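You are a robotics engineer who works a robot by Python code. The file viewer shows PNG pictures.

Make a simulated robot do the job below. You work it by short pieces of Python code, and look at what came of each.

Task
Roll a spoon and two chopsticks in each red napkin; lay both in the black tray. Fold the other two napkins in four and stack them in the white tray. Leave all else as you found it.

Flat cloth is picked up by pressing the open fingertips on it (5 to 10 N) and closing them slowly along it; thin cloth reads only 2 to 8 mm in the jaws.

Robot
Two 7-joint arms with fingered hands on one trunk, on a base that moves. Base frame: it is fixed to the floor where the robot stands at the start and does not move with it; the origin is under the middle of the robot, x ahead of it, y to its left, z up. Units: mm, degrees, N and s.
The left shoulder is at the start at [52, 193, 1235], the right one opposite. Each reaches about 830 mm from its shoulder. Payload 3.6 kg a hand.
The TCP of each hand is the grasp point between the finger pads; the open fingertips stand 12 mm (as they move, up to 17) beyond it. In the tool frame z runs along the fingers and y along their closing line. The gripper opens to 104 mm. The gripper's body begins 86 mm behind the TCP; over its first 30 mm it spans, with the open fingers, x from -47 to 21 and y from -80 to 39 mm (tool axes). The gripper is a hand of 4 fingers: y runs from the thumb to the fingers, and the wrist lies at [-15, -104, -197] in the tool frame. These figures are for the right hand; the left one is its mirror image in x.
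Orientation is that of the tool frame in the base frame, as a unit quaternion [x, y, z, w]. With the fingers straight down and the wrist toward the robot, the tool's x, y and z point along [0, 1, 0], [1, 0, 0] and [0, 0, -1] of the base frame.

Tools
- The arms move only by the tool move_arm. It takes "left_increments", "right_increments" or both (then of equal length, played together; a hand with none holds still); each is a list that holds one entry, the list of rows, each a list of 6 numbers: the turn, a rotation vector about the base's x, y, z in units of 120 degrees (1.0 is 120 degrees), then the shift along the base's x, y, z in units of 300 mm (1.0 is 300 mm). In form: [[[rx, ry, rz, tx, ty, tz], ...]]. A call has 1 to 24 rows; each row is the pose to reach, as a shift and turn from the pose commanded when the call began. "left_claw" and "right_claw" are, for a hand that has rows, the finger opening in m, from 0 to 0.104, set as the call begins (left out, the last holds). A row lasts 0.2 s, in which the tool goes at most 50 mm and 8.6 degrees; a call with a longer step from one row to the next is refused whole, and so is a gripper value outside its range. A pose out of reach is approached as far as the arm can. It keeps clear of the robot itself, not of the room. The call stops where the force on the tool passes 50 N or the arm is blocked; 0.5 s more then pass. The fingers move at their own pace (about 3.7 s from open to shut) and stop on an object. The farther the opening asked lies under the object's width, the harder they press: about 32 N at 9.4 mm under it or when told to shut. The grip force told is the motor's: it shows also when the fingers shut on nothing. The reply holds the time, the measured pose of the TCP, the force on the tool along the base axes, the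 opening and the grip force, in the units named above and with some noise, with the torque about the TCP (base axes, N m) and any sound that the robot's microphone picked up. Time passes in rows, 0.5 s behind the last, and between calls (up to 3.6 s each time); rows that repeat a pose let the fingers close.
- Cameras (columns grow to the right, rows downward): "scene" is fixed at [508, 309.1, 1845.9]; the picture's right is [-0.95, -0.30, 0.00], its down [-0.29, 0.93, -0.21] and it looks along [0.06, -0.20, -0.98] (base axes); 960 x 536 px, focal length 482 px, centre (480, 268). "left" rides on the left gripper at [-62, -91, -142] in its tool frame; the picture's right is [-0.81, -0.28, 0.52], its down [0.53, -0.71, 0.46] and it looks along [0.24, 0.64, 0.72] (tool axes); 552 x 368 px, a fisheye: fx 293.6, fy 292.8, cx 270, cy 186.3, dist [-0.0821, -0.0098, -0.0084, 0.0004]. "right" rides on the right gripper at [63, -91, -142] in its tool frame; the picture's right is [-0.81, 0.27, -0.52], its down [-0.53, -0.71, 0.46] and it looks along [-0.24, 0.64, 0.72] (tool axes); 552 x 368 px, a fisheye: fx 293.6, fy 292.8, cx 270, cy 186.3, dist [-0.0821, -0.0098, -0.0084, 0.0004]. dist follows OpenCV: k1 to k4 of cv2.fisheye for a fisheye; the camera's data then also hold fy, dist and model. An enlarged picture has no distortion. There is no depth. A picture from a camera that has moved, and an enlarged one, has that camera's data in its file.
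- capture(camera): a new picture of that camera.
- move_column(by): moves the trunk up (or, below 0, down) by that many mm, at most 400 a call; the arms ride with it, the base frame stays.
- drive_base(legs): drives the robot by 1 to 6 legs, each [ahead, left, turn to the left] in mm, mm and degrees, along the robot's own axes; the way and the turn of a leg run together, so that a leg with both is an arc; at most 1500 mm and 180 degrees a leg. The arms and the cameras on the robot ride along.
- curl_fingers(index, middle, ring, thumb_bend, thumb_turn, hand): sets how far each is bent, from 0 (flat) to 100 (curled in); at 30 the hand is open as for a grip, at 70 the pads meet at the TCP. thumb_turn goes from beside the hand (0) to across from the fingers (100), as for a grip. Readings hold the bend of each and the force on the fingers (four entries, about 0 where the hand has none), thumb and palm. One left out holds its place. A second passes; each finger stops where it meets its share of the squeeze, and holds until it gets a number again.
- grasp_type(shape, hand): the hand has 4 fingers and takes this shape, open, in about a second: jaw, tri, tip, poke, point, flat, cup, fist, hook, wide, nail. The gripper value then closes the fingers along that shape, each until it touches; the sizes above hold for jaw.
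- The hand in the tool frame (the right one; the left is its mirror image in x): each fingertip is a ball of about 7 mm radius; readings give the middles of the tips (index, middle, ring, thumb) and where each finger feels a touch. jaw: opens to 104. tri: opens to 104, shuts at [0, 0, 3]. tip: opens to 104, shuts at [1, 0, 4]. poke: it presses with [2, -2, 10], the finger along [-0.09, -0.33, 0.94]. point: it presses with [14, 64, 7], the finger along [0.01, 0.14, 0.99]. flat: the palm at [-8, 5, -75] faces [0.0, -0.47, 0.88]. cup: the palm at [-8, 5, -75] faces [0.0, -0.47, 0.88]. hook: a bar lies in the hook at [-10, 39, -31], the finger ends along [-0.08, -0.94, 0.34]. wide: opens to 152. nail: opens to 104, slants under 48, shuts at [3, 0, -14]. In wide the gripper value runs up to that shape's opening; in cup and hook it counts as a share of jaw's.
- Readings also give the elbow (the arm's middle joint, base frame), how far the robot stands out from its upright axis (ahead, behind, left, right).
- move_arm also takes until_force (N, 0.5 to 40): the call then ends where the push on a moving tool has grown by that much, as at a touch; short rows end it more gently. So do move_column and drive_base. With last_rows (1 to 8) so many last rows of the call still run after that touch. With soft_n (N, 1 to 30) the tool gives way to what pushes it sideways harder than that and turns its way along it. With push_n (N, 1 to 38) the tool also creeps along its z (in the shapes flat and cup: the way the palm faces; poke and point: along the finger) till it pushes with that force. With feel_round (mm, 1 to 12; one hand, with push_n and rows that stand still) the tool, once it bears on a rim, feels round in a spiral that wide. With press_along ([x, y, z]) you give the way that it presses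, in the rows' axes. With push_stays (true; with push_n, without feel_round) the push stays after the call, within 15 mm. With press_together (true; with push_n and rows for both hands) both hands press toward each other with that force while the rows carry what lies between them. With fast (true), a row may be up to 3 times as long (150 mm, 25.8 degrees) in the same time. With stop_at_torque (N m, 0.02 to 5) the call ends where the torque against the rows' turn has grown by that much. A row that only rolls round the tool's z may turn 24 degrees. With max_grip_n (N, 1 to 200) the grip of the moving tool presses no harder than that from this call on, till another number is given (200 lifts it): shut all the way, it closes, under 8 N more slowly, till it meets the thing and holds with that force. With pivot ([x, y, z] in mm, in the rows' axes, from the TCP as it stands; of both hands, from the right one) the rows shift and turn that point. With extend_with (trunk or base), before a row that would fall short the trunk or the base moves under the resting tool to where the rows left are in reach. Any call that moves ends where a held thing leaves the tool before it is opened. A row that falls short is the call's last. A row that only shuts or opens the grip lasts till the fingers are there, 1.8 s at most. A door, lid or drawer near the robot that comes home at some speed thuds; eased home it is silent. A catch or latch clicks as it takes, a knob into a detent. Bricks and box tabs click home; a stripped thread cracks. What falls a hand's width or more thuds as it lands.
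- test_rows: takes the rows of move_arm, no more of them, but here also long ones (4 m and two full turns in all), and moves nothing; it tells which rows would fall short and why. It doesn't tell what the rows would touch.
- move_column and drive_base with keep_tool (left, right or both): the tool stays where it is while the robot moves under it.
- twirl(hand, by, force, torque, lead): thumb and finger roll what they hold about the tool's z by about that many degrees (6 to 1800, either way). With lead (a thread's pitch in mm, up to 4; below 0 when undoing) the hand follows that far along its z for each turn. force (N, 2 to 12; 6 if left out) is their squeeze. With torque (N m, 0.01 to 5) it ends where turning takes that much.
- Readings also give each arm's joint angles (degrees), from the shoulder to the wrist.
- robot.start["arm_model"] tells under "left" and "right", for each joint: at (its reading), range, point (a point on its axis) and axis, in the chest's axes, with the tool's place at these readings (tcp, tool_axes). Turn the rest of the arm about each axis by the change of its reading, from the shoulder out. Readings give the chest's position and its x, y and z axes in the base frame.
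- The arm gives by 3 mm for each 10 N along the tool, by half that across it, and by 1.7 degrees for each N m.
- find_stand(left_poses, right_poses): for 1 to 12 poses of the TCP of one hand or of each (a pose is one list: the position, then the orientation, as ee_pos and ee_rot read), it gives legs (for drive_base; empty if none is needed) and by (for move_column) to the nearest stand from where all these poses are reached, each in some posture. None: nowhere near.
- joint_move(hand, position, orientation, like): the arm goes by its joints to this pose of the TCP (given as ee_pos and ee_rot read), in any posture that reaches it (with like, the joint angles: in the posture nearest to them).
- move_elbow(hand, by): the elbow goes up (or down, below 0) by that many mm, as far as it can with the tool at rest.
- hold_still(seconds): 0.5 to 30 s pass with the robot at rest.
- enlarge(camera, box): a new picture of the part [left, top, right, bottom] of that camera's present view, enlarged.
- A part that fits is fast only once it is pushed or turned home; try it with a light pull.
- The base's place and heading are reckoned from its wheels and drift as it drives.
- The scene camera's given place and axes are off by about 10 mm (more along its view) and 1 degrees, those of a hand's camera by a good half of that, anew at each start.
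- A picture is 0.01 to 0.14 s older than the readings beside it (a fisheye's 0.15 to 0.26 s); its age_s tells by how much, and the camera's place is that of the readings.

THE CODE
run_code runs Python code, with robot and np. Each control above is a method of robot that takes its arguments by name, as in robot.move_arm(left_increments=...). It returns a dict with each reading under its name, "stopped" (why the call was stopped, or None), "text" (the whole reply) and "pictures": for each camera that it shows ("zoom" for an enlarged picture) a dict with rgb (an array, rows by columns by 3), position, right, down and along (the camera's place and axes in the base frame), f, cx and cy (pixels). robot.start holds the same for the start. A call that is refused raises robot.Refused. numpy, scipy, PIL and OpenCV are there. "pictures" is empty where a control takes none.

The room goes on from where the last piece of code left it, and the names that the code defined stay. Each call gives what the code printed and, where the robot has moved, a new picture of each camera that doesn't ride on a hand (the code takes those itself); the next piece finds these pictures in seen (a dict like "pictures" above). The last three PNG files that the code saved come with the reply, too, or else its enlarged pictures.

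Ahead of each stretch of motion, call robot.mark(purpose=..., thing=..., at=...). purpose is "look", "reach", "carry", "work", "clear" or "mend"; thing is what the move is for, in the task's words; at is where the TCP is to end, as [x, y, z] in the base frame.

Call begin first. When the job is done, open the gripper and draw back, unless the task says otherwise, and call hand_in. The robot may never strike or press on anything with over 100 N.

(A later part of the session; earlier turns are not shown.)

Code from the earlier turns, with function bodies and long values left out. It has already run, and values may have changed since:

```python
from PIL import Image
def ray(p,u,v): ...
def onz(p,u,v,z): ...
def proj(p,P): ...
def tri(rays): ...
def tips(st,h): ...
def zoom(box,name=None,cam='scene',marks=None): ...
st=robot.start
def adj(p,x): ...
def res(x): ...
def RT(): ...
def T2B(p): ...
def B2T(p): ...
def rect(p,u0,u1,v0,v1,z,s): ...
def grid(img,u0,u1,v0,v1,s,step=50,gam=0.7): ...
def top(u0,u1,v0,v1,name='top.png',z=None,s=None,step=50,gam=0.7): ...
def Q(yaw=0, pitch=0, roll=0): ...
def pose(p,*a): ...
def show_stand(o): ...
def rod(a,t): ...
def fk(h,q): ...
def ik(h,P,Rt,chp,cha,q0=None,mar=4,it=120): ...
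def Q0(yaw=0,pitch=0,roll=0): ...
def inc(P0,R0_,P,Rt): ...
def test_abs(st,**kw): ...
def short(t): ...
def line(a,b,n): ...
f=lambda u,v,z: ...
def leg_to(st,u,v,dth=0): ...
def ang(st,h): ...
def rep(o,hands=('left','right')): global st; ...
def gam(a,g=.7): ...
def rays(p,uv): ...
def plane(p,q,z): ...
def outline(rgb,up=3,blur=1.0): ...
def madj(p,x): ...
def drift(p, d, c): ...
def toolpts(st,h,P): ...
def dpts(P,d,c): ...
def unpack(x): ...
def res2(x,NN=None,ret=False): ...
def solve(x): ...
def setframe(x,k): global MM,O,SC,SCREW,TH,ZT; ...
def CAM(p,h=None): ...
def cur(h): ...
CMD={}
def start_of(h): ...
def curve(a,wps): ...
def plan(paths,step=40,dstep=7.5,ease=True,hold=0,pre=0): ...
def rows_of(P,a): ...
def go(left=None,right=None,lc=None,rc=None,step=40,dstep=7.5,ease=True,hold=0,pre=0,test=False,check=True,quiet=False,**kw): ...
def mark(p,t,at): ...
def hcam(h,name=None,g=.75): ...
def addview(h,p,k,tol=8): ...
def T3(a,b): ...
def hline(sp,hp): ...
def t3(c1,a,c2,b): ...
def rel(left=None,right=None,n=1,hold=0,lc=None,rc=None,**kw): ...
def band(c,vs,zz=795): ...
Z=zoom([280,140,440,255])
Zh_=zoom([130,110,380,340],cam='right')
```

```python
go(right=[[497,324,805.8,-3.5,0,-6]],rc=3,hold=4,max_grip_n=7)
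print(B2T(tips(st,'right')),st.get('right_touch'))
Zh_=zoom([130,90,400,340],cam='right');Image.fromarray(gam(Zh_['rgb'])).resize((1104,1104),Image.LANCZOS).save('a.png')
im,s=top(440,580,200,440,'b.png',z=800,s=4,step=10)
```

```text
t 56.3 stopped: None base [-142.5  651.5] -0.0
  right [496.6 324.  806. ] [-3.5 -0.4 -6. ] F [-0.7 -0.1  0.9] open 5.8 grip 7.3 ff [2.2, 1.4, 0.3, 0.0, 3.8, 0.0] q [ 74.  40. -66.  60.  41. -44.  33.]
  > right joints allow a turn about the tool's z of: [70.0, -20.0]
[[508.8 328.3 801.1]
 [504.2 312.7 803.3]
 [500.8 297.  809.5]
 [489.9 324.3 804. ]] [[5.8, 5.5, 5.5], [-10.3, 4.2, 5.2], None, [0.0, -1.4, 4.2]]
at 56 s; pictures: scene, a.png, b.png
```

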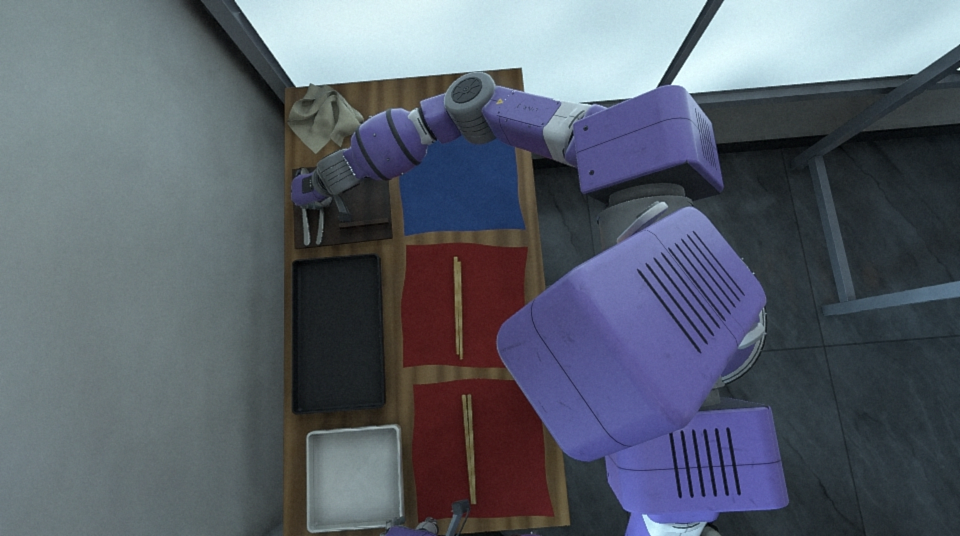

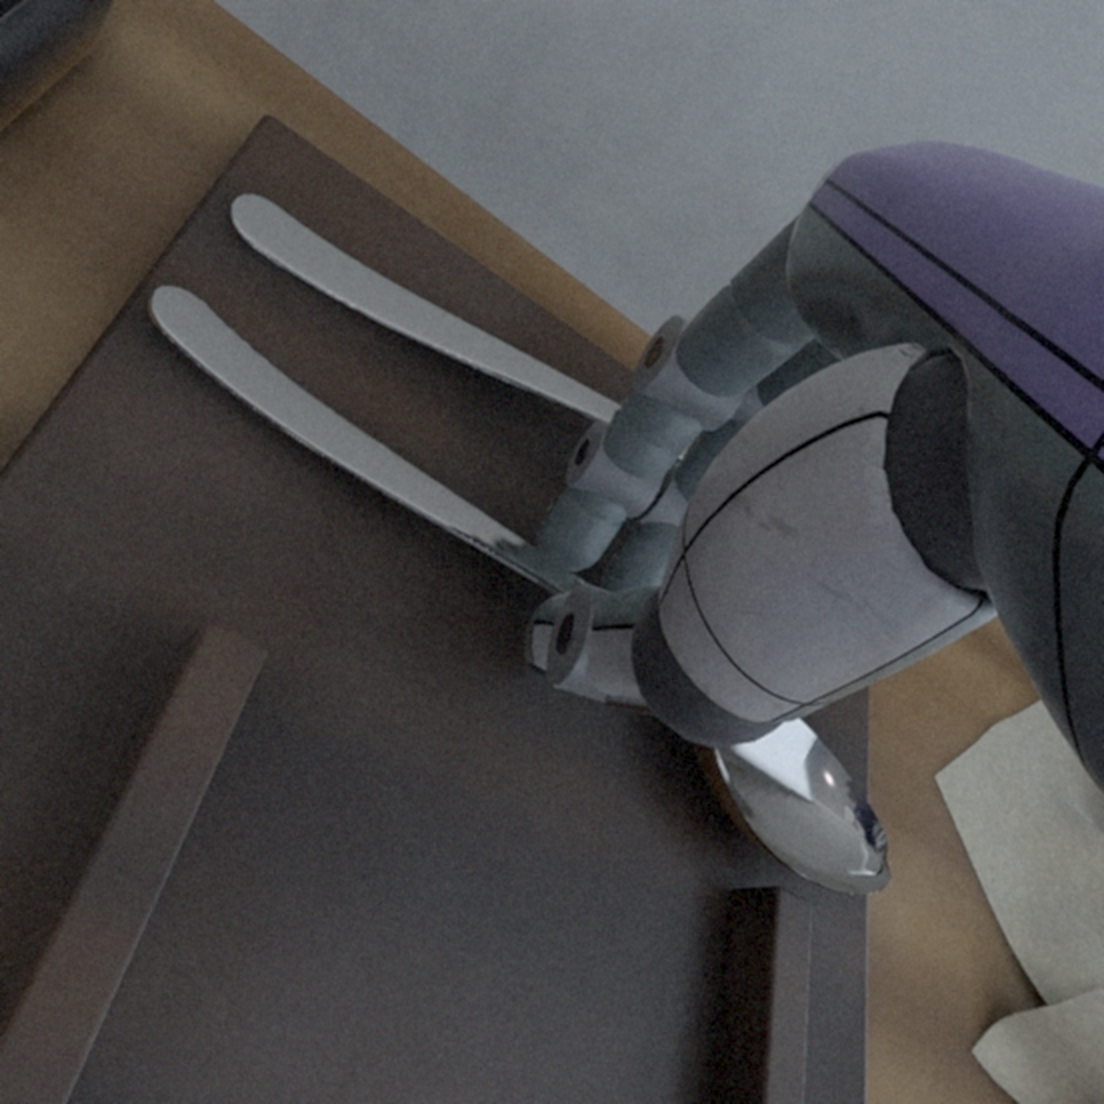

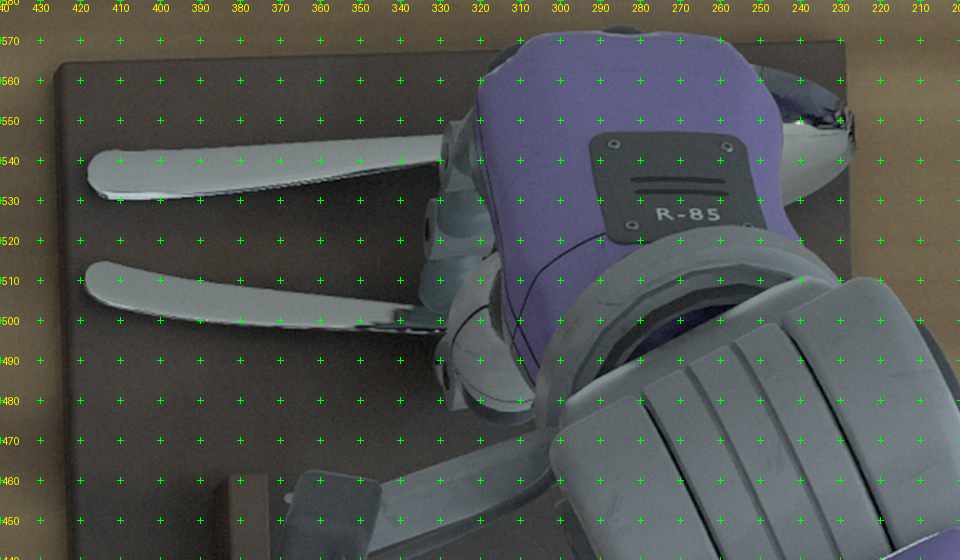

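```python
mark('carry','spoon',[211,891,801])
go(right=[[495,326,832,-3,0,-6]],step=10)
print(B2T(tips(st,'right')),st.get('right_touch'))
p=hcam('right','a.png')
```

```text
t 57.3 stopped: stopped in row 4 (right hand): the held thing left the tool; the commanded pose is now the measured one base [-142.5  651.5] -0.0
  right [494.5 325.5 827.9] [-3.4 -0.4 -6.1] F [-0.6 -0.1 -0.5] open 1.8 grip 0.2 ff [0.0, 0.0, 0.0, 0.1, 0.1, 0.0] q [ 75.  42. -65.  65.  41. -47.  34.]
  > right joints allow a turn about the tool's z of: [80.0, -50.0]
  > stopped in row 4 (right hand): the held thing left the tool; the commanded pose is now the measured one
[[504.2 330.5 823.8]
 [502.6 313.3 825.1]
 [501.7 297.4 830.7]
 [485.1 325.2 824.4]] None
at 57 s; pictures: scene, a.png
```

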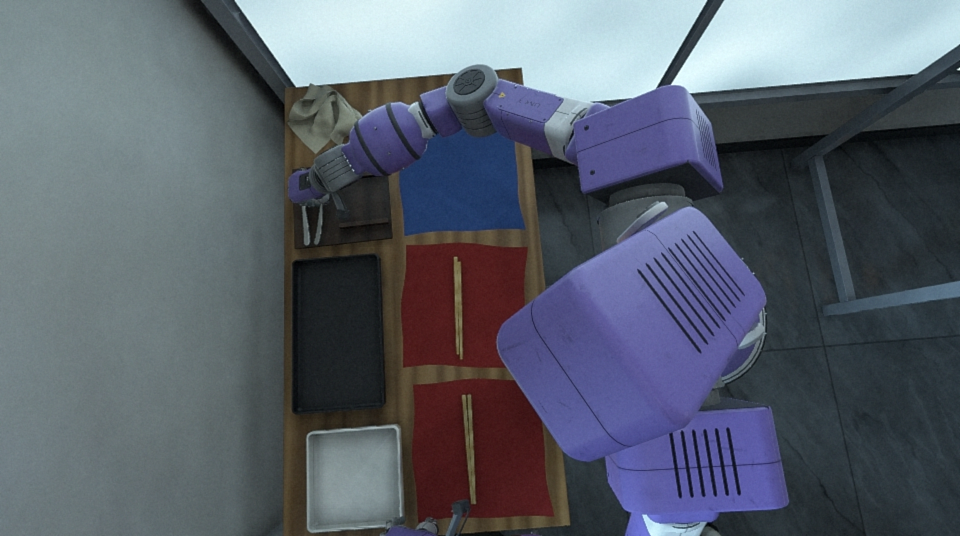

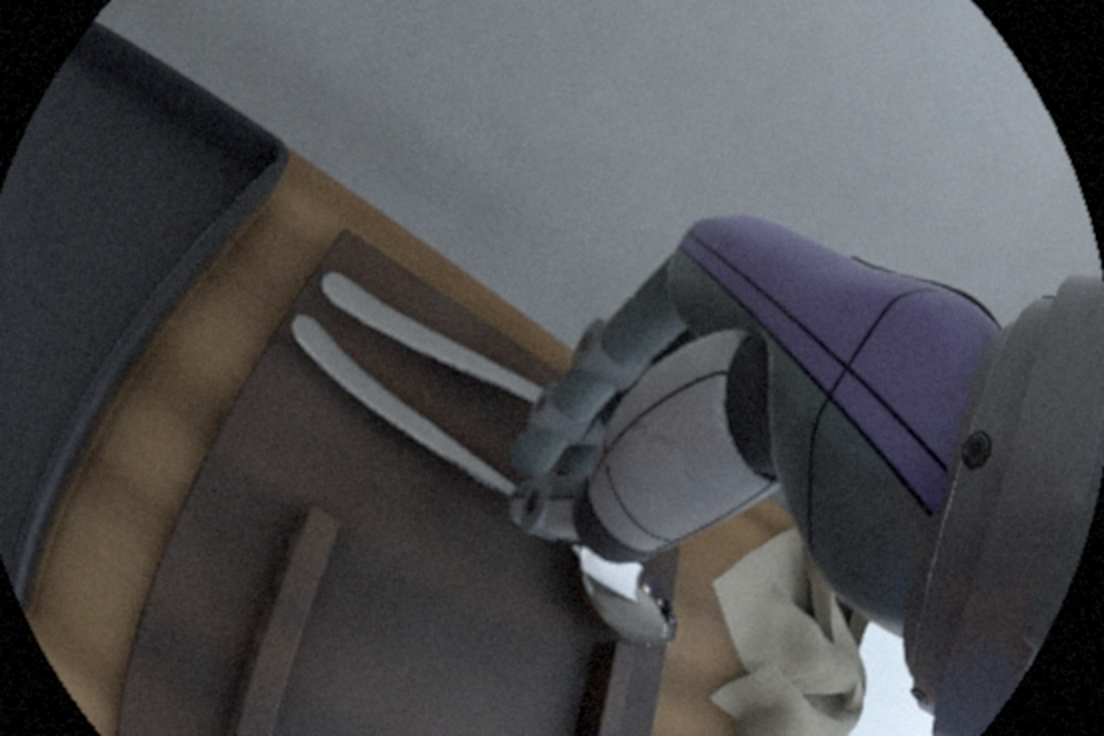

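```python
Zh_=zoom([130,120,380,360],cam='right');Image.fromarray(gam(Zh_['rgb'])).resize((1104,1104),Image.LANCZOS).save('a.png')
im,s=top(440,580,200,440,'b.png',z=797,s=4,step=10)
Zh=CAM(Zh_,'right');grid(rect(Zh,440,580,200,440,797,4),440,580,200,440,4,10).save('c.png')
```

```text
at 57 s; pictures: a.png, b.png, c.png
```

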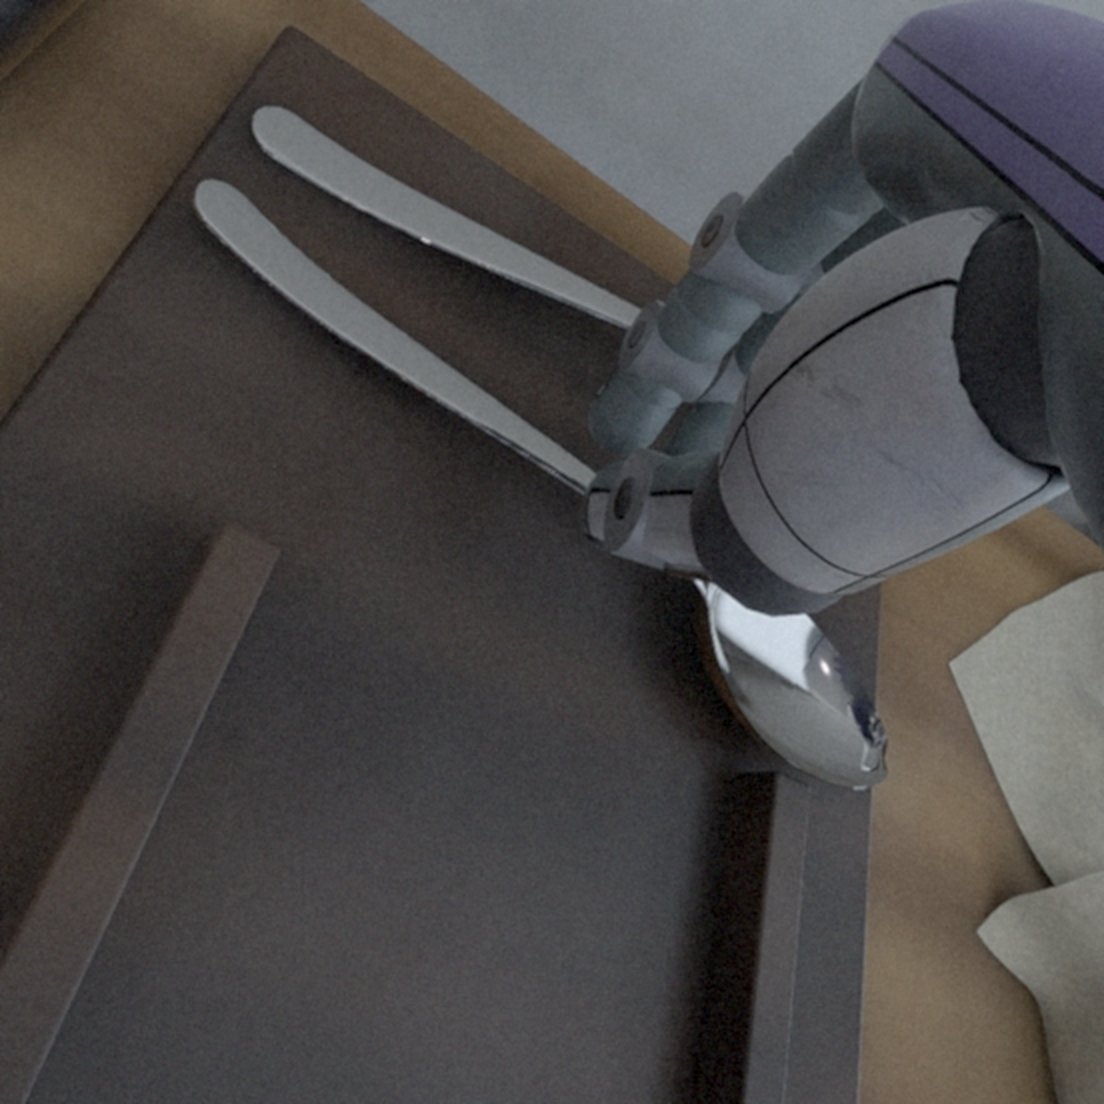

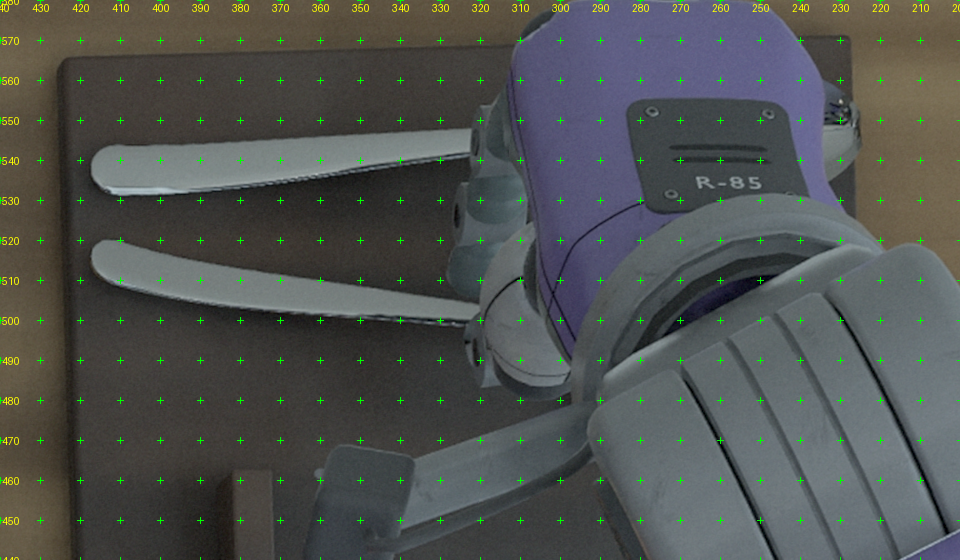

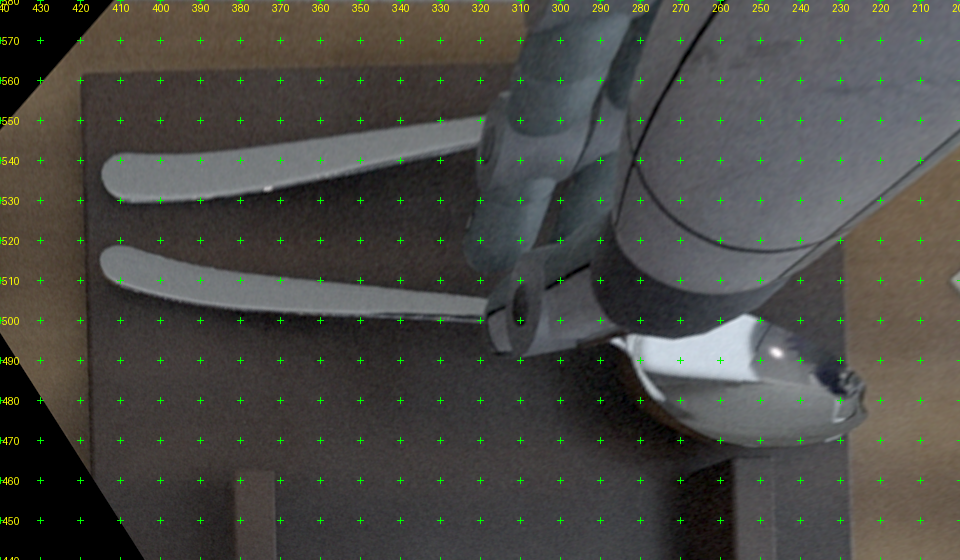

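```python
mark('mend','spoon',[499.2,313,804.7])
go(right=[[499,314,820,-10,0,-9],[499.2,313,804.7,-10,0,-9]],rc=22,step=7,dstep=3,hold=1)
print(B2T(tips(st,'right')))
p=hcam('right','b.png')
go(right=[[499.2,313,804.7,-10,0,-9]],rc=0,hold=4,max_grip_n=16)
print(B2T(tips(st,'right')),st.get('right_touch'))
Zh_=zoom([130,90,400,340],cam='right');Image.fromarray(gam(Zh_['rgb'])).resize((1104,1104),Image.LANCZOS).save('a.png')
```

```text
t 58.9 stopped: None base [-142.5  651.5] -0.0
  right [499.3 312.8 804.6] [-10.1   0.1  -9. ] F [-0.6 -0.3  0. ] open 20.9 grip 0.0 ff [0.1, 0.1, 0.0, 0.1, 0.0, 0.1] q [ 74.  38. -65.  58.  34. -49.  40.]
  > right joints allow a turn about the tool's z of: [60.0, -40.0]
[[517.4 314.5 800.2]
 [515.3 297.9 802.4]
 [511.5 281.8 809.1]
 [480.1 316.4 801.2]]
t 61.4 stopped: None base [-142.5  651.5] -0.0
  right [499.4 313.  804.8] [-10.1  -0.   -9. ] F [-0.7 -0.4  0.2] open 0.0 grip 11.3 ff [2.0, 0.0, 0.9, 0.0, 0.0, 0.0] q [ 74.  38. -65.  58.  34. -49.  40.]
  > right joints allow a turn about the tool's z of: [60.0, -40.0]
[[503.1 319.  799.6]
 [501.3 301.6 803.4]
 [493.6 286.8 809.1]
 [494.9 311.4 803.5]] [[6.6, -0.7, -11.7], None, [-21.4, -2.9, 1.2], None]
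at 61 s; pictures: scene, b.png, a.png
```

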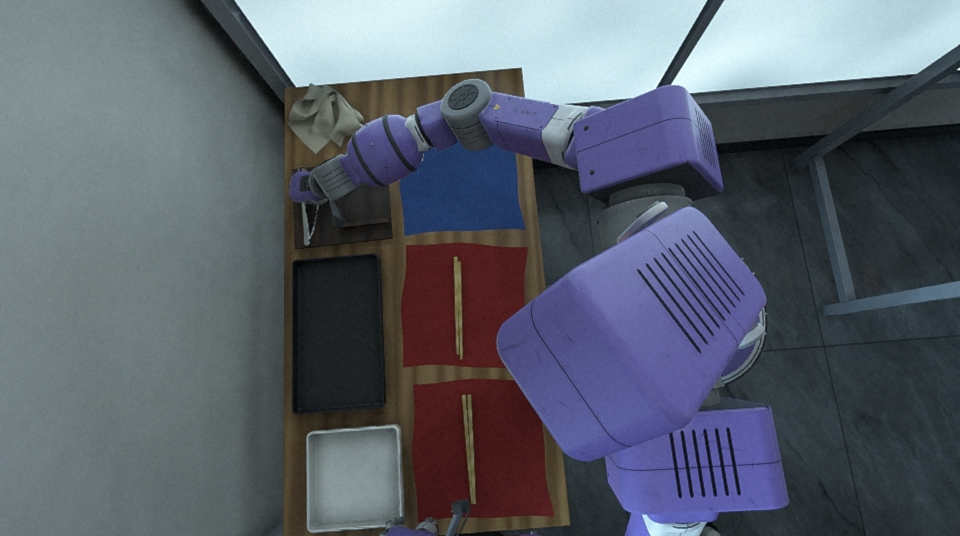

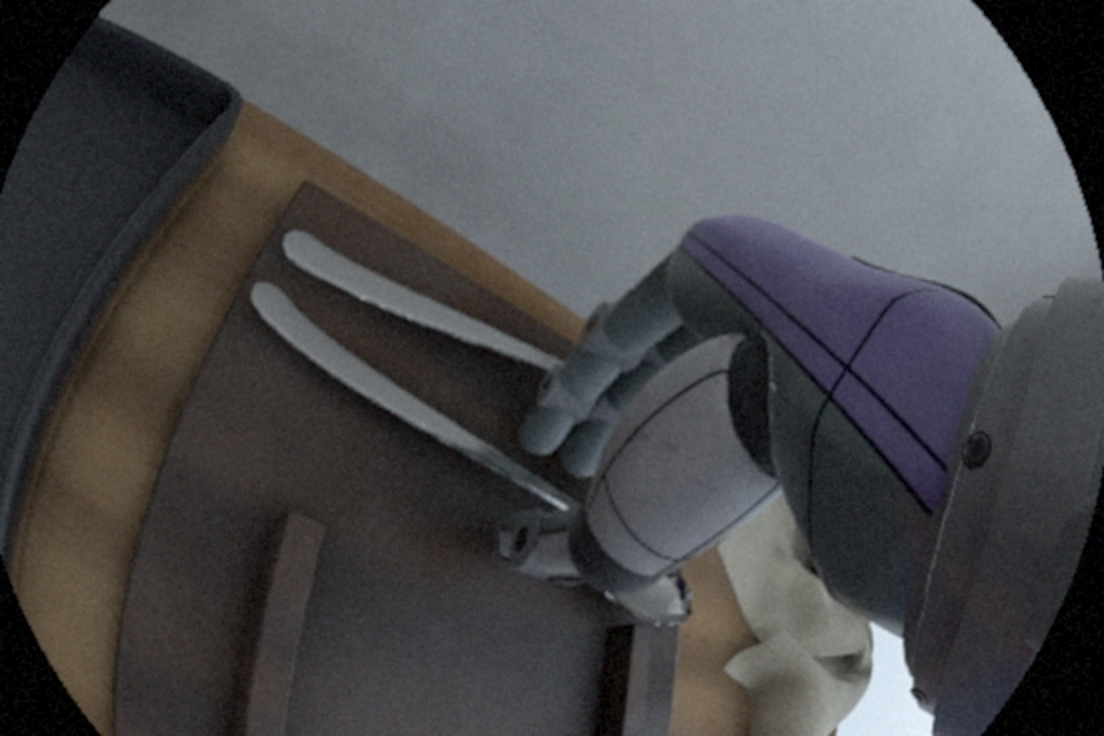

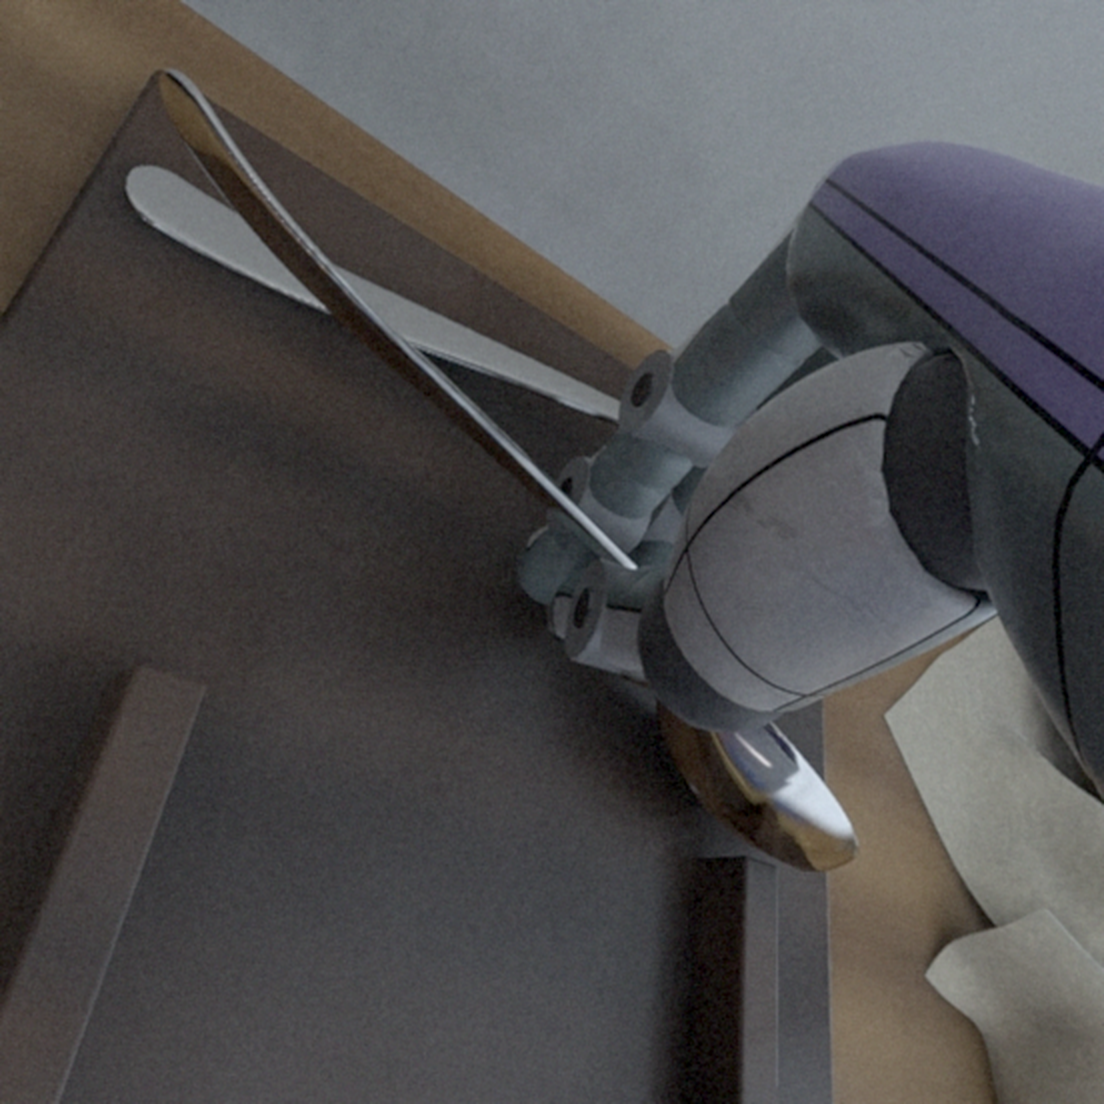

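```python
Za=zoom([130,90,400,340],cam='right')
go(right=[[499,313,817,-10,0,-9]],step=4,hold=1)
print(B2T(tips(st,'right')),st.get('right_touch'))
Zb=zoom([130,90,400,340],cam='right');Image.fromarray(gam(np.hstack([Za['rgb'],Zb['rgb']]))).resize((1500,750),Image.LANCZOS).save('a.png')
Z=zoom([270,160,370,250]);Image.fromarray(gam(Z['rgb'])).save('c.png')
```

```text
t 63.1 stopped: None base [-142.5  651.5] -0.0
  right [499.1 312.9 817.1] [-10.1  -0.   -8.9] F [ 0.1  0.1 -0.7] open 0.0 grip 11.0 ff [2.0, 0.0, 0.6, 0.0, 1.2, 0.0] q [ 75.  39. -65.  61.  34. -50.  40.]
  > right joints allow a turn about the tool's z of: [60.0, -50.0]
[[500.1 320.8 812.6]
 [499.7 300.6 815.3]
 [492.2 287.7 821.6]
 [496.6 310.4 816.6]] [[6.7, 0.4, -17.9], None, [-22.8, -6.6, -3.2], [-0.1, -3.7, -19.1]]
at 63 s; pictures: scene, a.png, c.png
```

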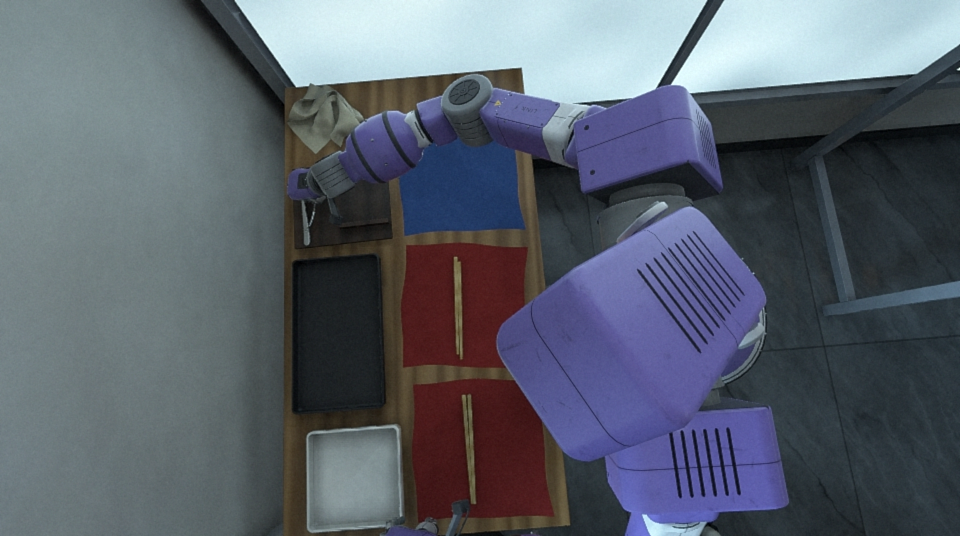

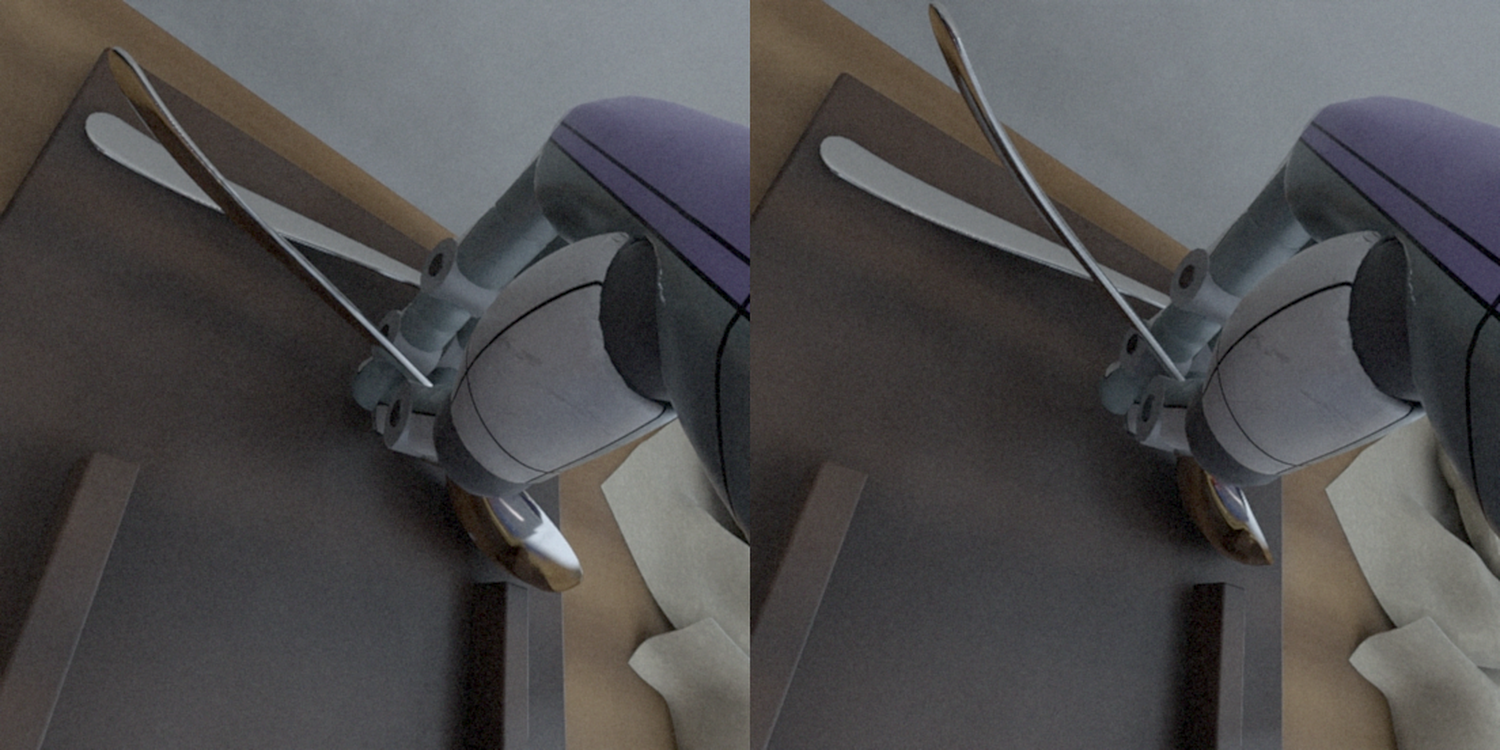

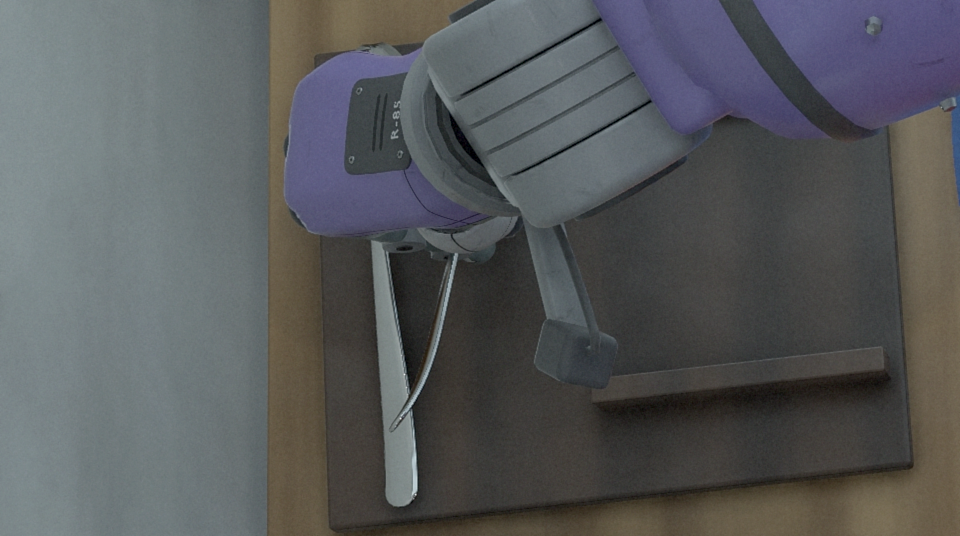

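```python
mark('mend','spoon',[501,313,802])
go(right=[[501,313,802,-5,-12,-6]],step=4,dstep=3)
go(right=[[501,313,801,-5,-12,-6]],rc=26,hold=3)
print(B2T(tips(st,'right')),st.get('right_touch'))
Zb=zoom([130,90,400,340],cam='right');Image.fromarray(gam(Zb['rgb'])).resize((900,900),Image.LANCZOS).save('a.png')
Z=zoom([270,160,370,250]);Image.fromarray(gam(Z['rgb'])).save('c.png')
```

```text
t 64.8 stopped: None base [-142.5  651.5] -0.0
  right [500.9 313.2 802.2] [ -5.1 -11.9  -5.9] F [-0.6  0.3  0.3] open 0.0 grip 11.3 ff [1.3, 0.1, 0.8, 0.0, 0.6, 0.1] q [ 66.  43. -62.  66.  21. -36.  50.]
  > right joints allow a turn about the tool's z of: [80.0, -20.0]
t 66.1 stopped: None base [-142.5  651.5] -0.0
  right [501.8 313.1 803.3] [ -5.1 -12.   -5.8] F [ 1.  -0.7  3.9] open 27.7 grip 0.0 ff [0.1, 0.1, 0.0, 0.1, 4.2, 0.0] q [ 66.  43. -62.  66.  21. -36.  50.]
  > right joints allow a turn about the tool's z of: [80.0, -20.0]
[[522.7 316.7 802.6]
 [521.1 299.5 804.7]
 [518.3 284.4 810.1]
 [482.1 314.5 798.3]] [None, None, None, [2.9, -23.0, 11.4]]
at 66 s; pictures: scene, a.png, c.png
```

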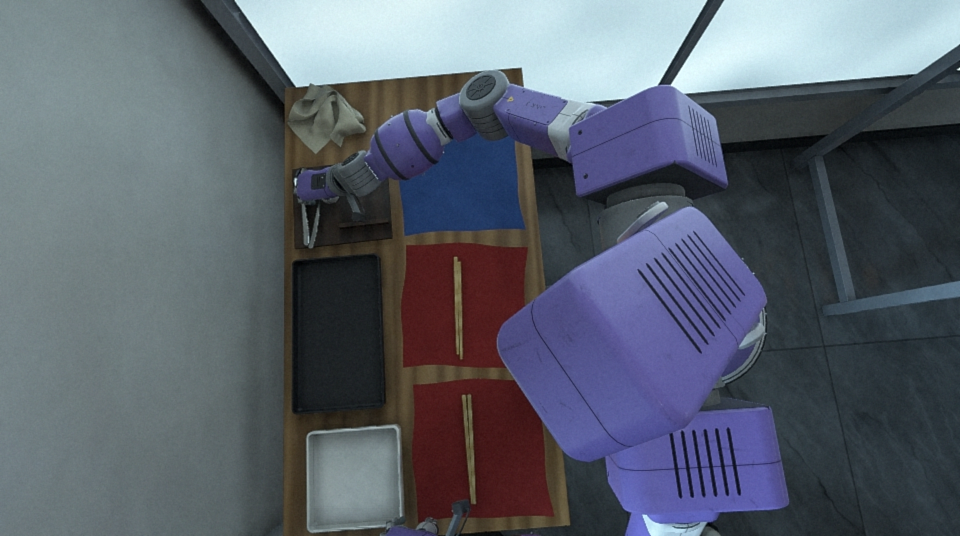

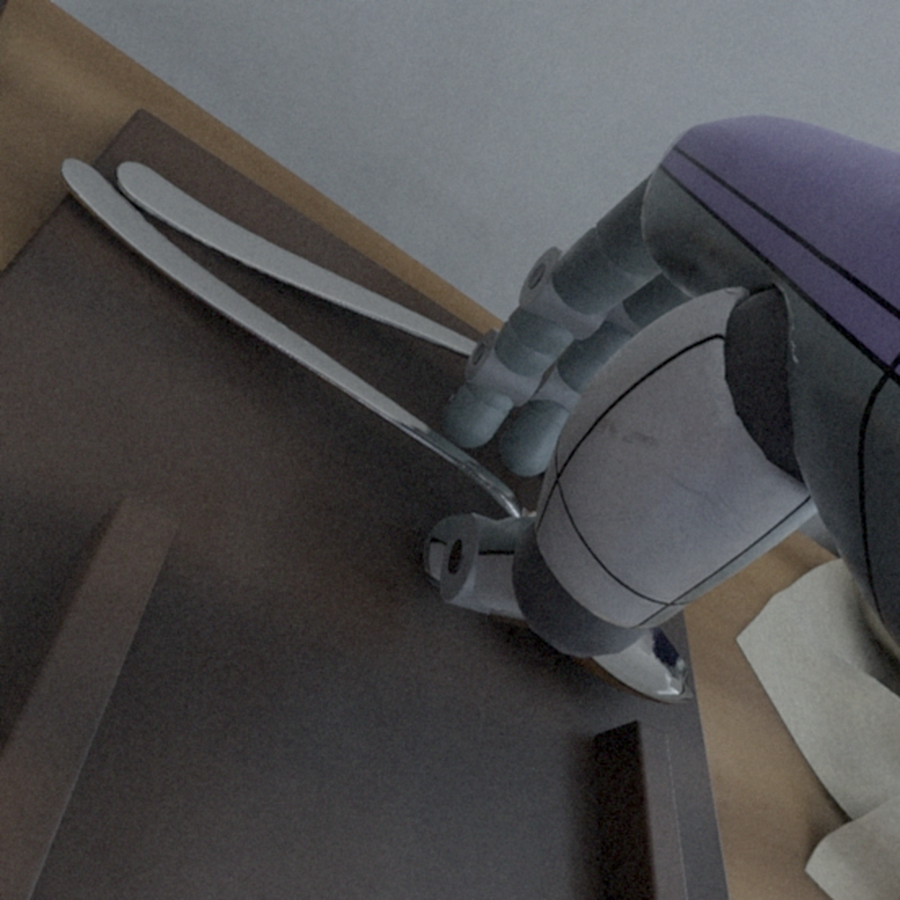

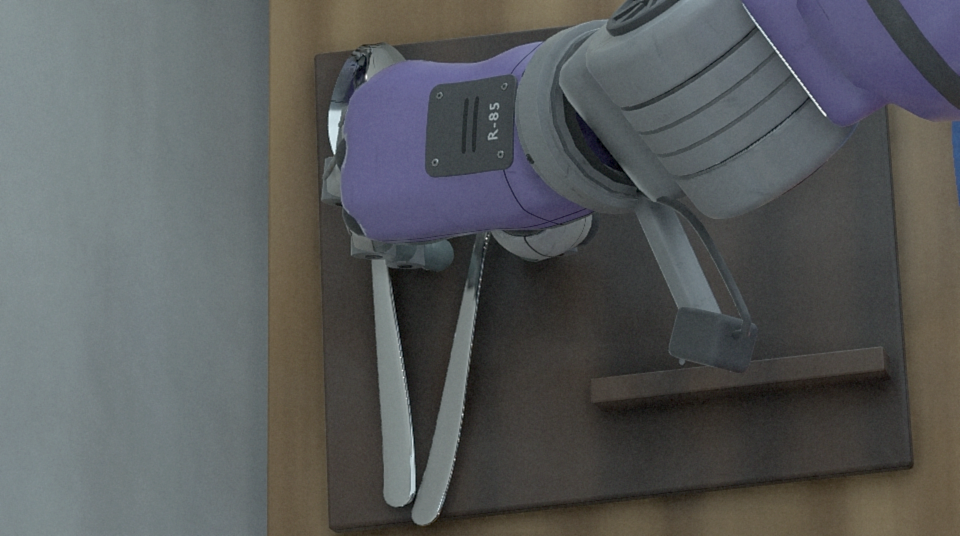

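```python
CMD['right']=np.r_[501,313,801,-5,-12,-6]
go(right=[[500,316,832,-12,0,-8]],step=12,dstep=5)
o=robot.grasp_type(shape='tri',hand='right');rep(o,['right']);print(st['right_fingertips'],st['right_bend'])
Zh_=zoom([110,100,400,368],cam='right');Image.fromarray(gam(Zh_['rgb'])).resize((900,900),Image.LANCZOS).save('a.png')
im,s=top(440,580,200,440,'b.png',z=797,s=4,step=10)
Zh=CAM(Zh_,'right');grid(rect(Zh,440,580,200,440,797,4),440,580,200,440,4,10).save('c.png')
```

```text
t 67.4 stopped: None base [-142.5  651.5] -0.0
  right [499.8 315.5 831.8] [-12.2   0.2  -7.9] F [-0.6 -0.1  0.1] open 23.8 grip 0.1 ff [0.0, 0.0, 0.0, 0.0, 0.0, 0.0] q [ 76.  40. -65.  63.  35. -53.  42.]
  > right joints allow a turn about the tool's z of: [60.0, -50.0]
t 68.3 stopped: None base [-142.5  651.5] -0.0
  right [500.1 315.6 831.9] [-12.1   0.1  -7.9] F [-0.5  0.1 -0.1] open 97.2 grip 0.0 ff [0.0, 0.1, 0.0, 0.1, 0.0, 0.0] q [ 76.  40. -65.  63.  35. -53.  42.]
[[8.0, 58.3, 2.7], [-9.4, 58.0, 3.4], [-25.1, -7.4, -52.2], [0.4, -59.0, 1.7]] [31.0, 30.0, 94.0, 34.0, 97.0]
at 70 s; pictures: scene, a.png, b.png, c.png
```

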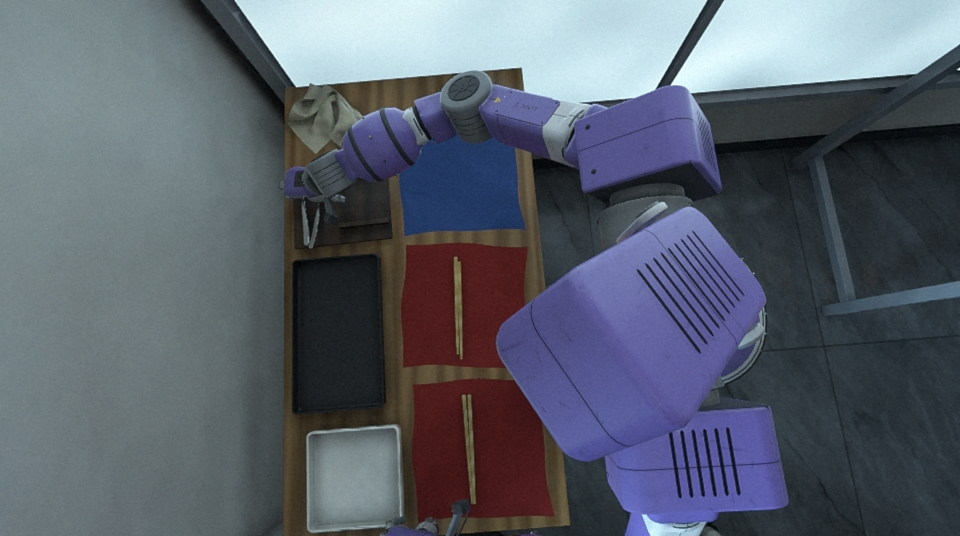

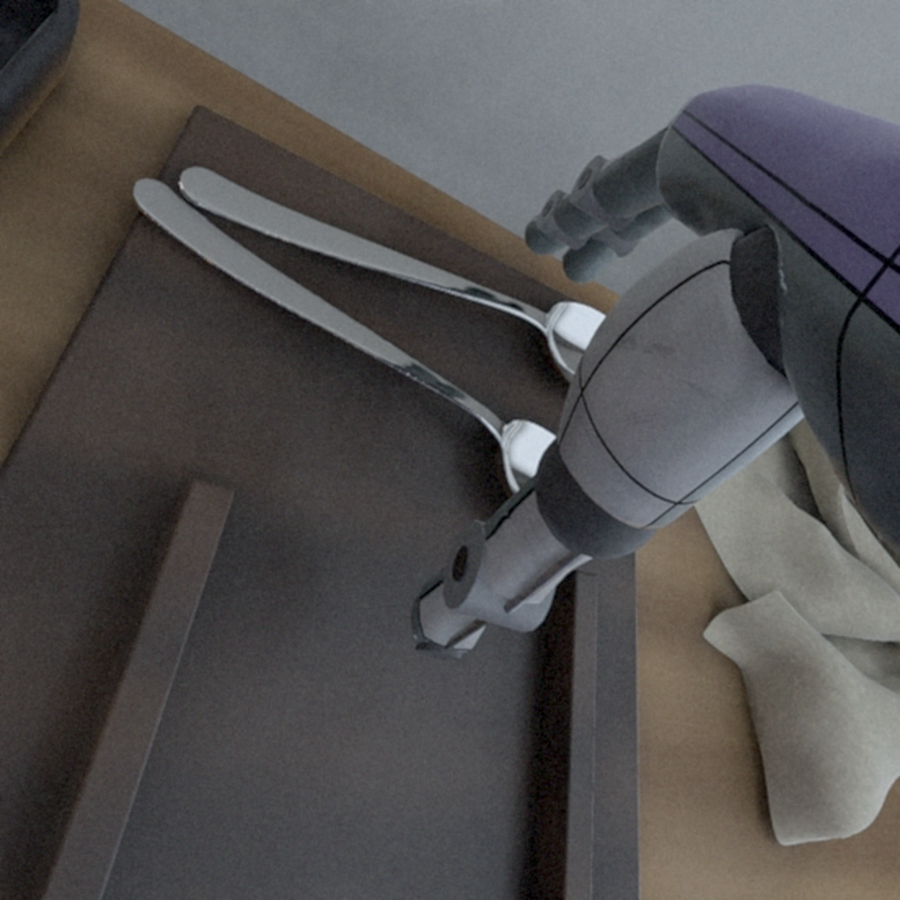

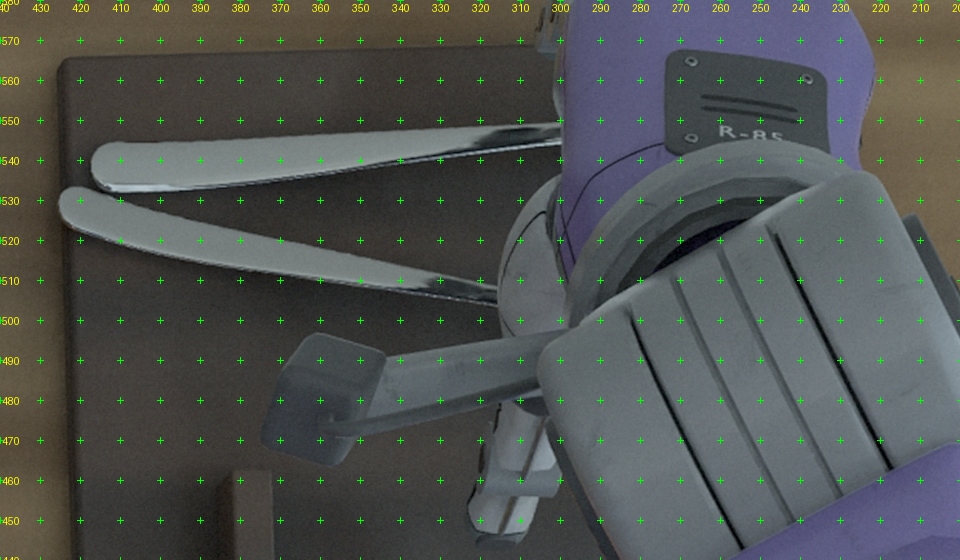

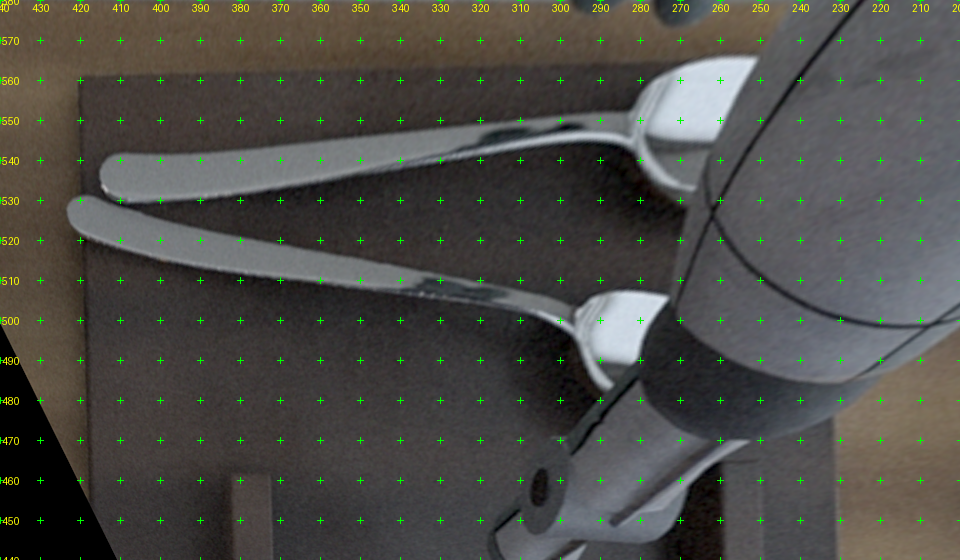

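```python
go(right=[[502.5,322,824,-14,0,-8]],rc=24,step=4,pre=0,hold=9)
go(right=[[502.5,322,807,-14,0,-8]],step=7,hold=0)
print(B2T(tips(st,'right')),st['right_fingertips'])
p=hcam('right','b.png')
go(right=[[502.5,322,807,-14,0,-8]],rc=0,hold=4,max_grip_n=7)
print(B2T(tips(st,'right')),st['right_fingertips'],st.get('right_touch'))
Zh_=zoom([130,90,400,340],cam='right');Image.fromarray(gam(Zh_['rgb'])).resize((900,900),Image.LANCZOS).save('a.png')
```

```text
t 75.4 stopped: None base [-142.5  651.5] -0.0
  right [502.8 321.9 823.9] [-13.8   0.1  -7.9] F [-0.7 -0.4  0.2] open 22.3 grip 0.0 ff [0.1, 0.1, 0.1, 0.0, 0.0, 0.0] q [ 76.  38. -65.  61.  33. -54.  44.]
  > right joints allow a turn about the tool's z of: [60.0, -50.0]
t 76.5 stopped: None base [-142.5  651.5] -0.0
  right [502.8 321.3 807.3] [-13.8   0.1  -7.9] F [-0.4  0.1  0.1] open 22.3 grip 0.0 ff [0.0, 0.0, 0.0, 0.0, 0.0, 0.0] q [ 75.  36. -65.  58.  33. -51.  44.]
  > right joints allow a turn about the tool's z of: [50.0, -40.0]
[[523.3 324.4 802.4]
 [519.2 307.4 804. ]
 [491.1 306.6 865.1]
 [482.6 324.6 804.6]] [[8.5, 19.2, 3.7], [-9.1, 19.2, 4.6], [-24.8, -8.0, -54.9], [-1.2, -20.4, 2.9]]
t 78.7 stopped: None base [-142.5  651.5] -0.0
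  right [503.  321.8 808.2] [-13.8  -0.1  -7.9] F [-1.2 -0.1  3.2] open 0.0 grip 7.3 ff [2.6, 5.8, 0.0, 0.0, 9.3, 0.1] q [ 75.  36. -65.  58.  33. -51.  44.]
  > right joints allow a turn about the tool's z of: [50.0, -40.0]
[[511.8 327.6 803.3]
 [507.6 311.1 804.4]
 [493.2 307.3 873.2]
 [494.2 323.6 804.7]] [[8.3, 7.1, 3.8], [-8.7, 7.0, 5.0], [-25.2, -6.0, -62.1], [0.1, -9.0, 3.5]] [[9.6, 2.1, 6.5], [-8.3, 2.3, 6.3], None, [0.3, -3.7, 4.9]]
at 79 s; pictures: scene, b.png, a.png
```

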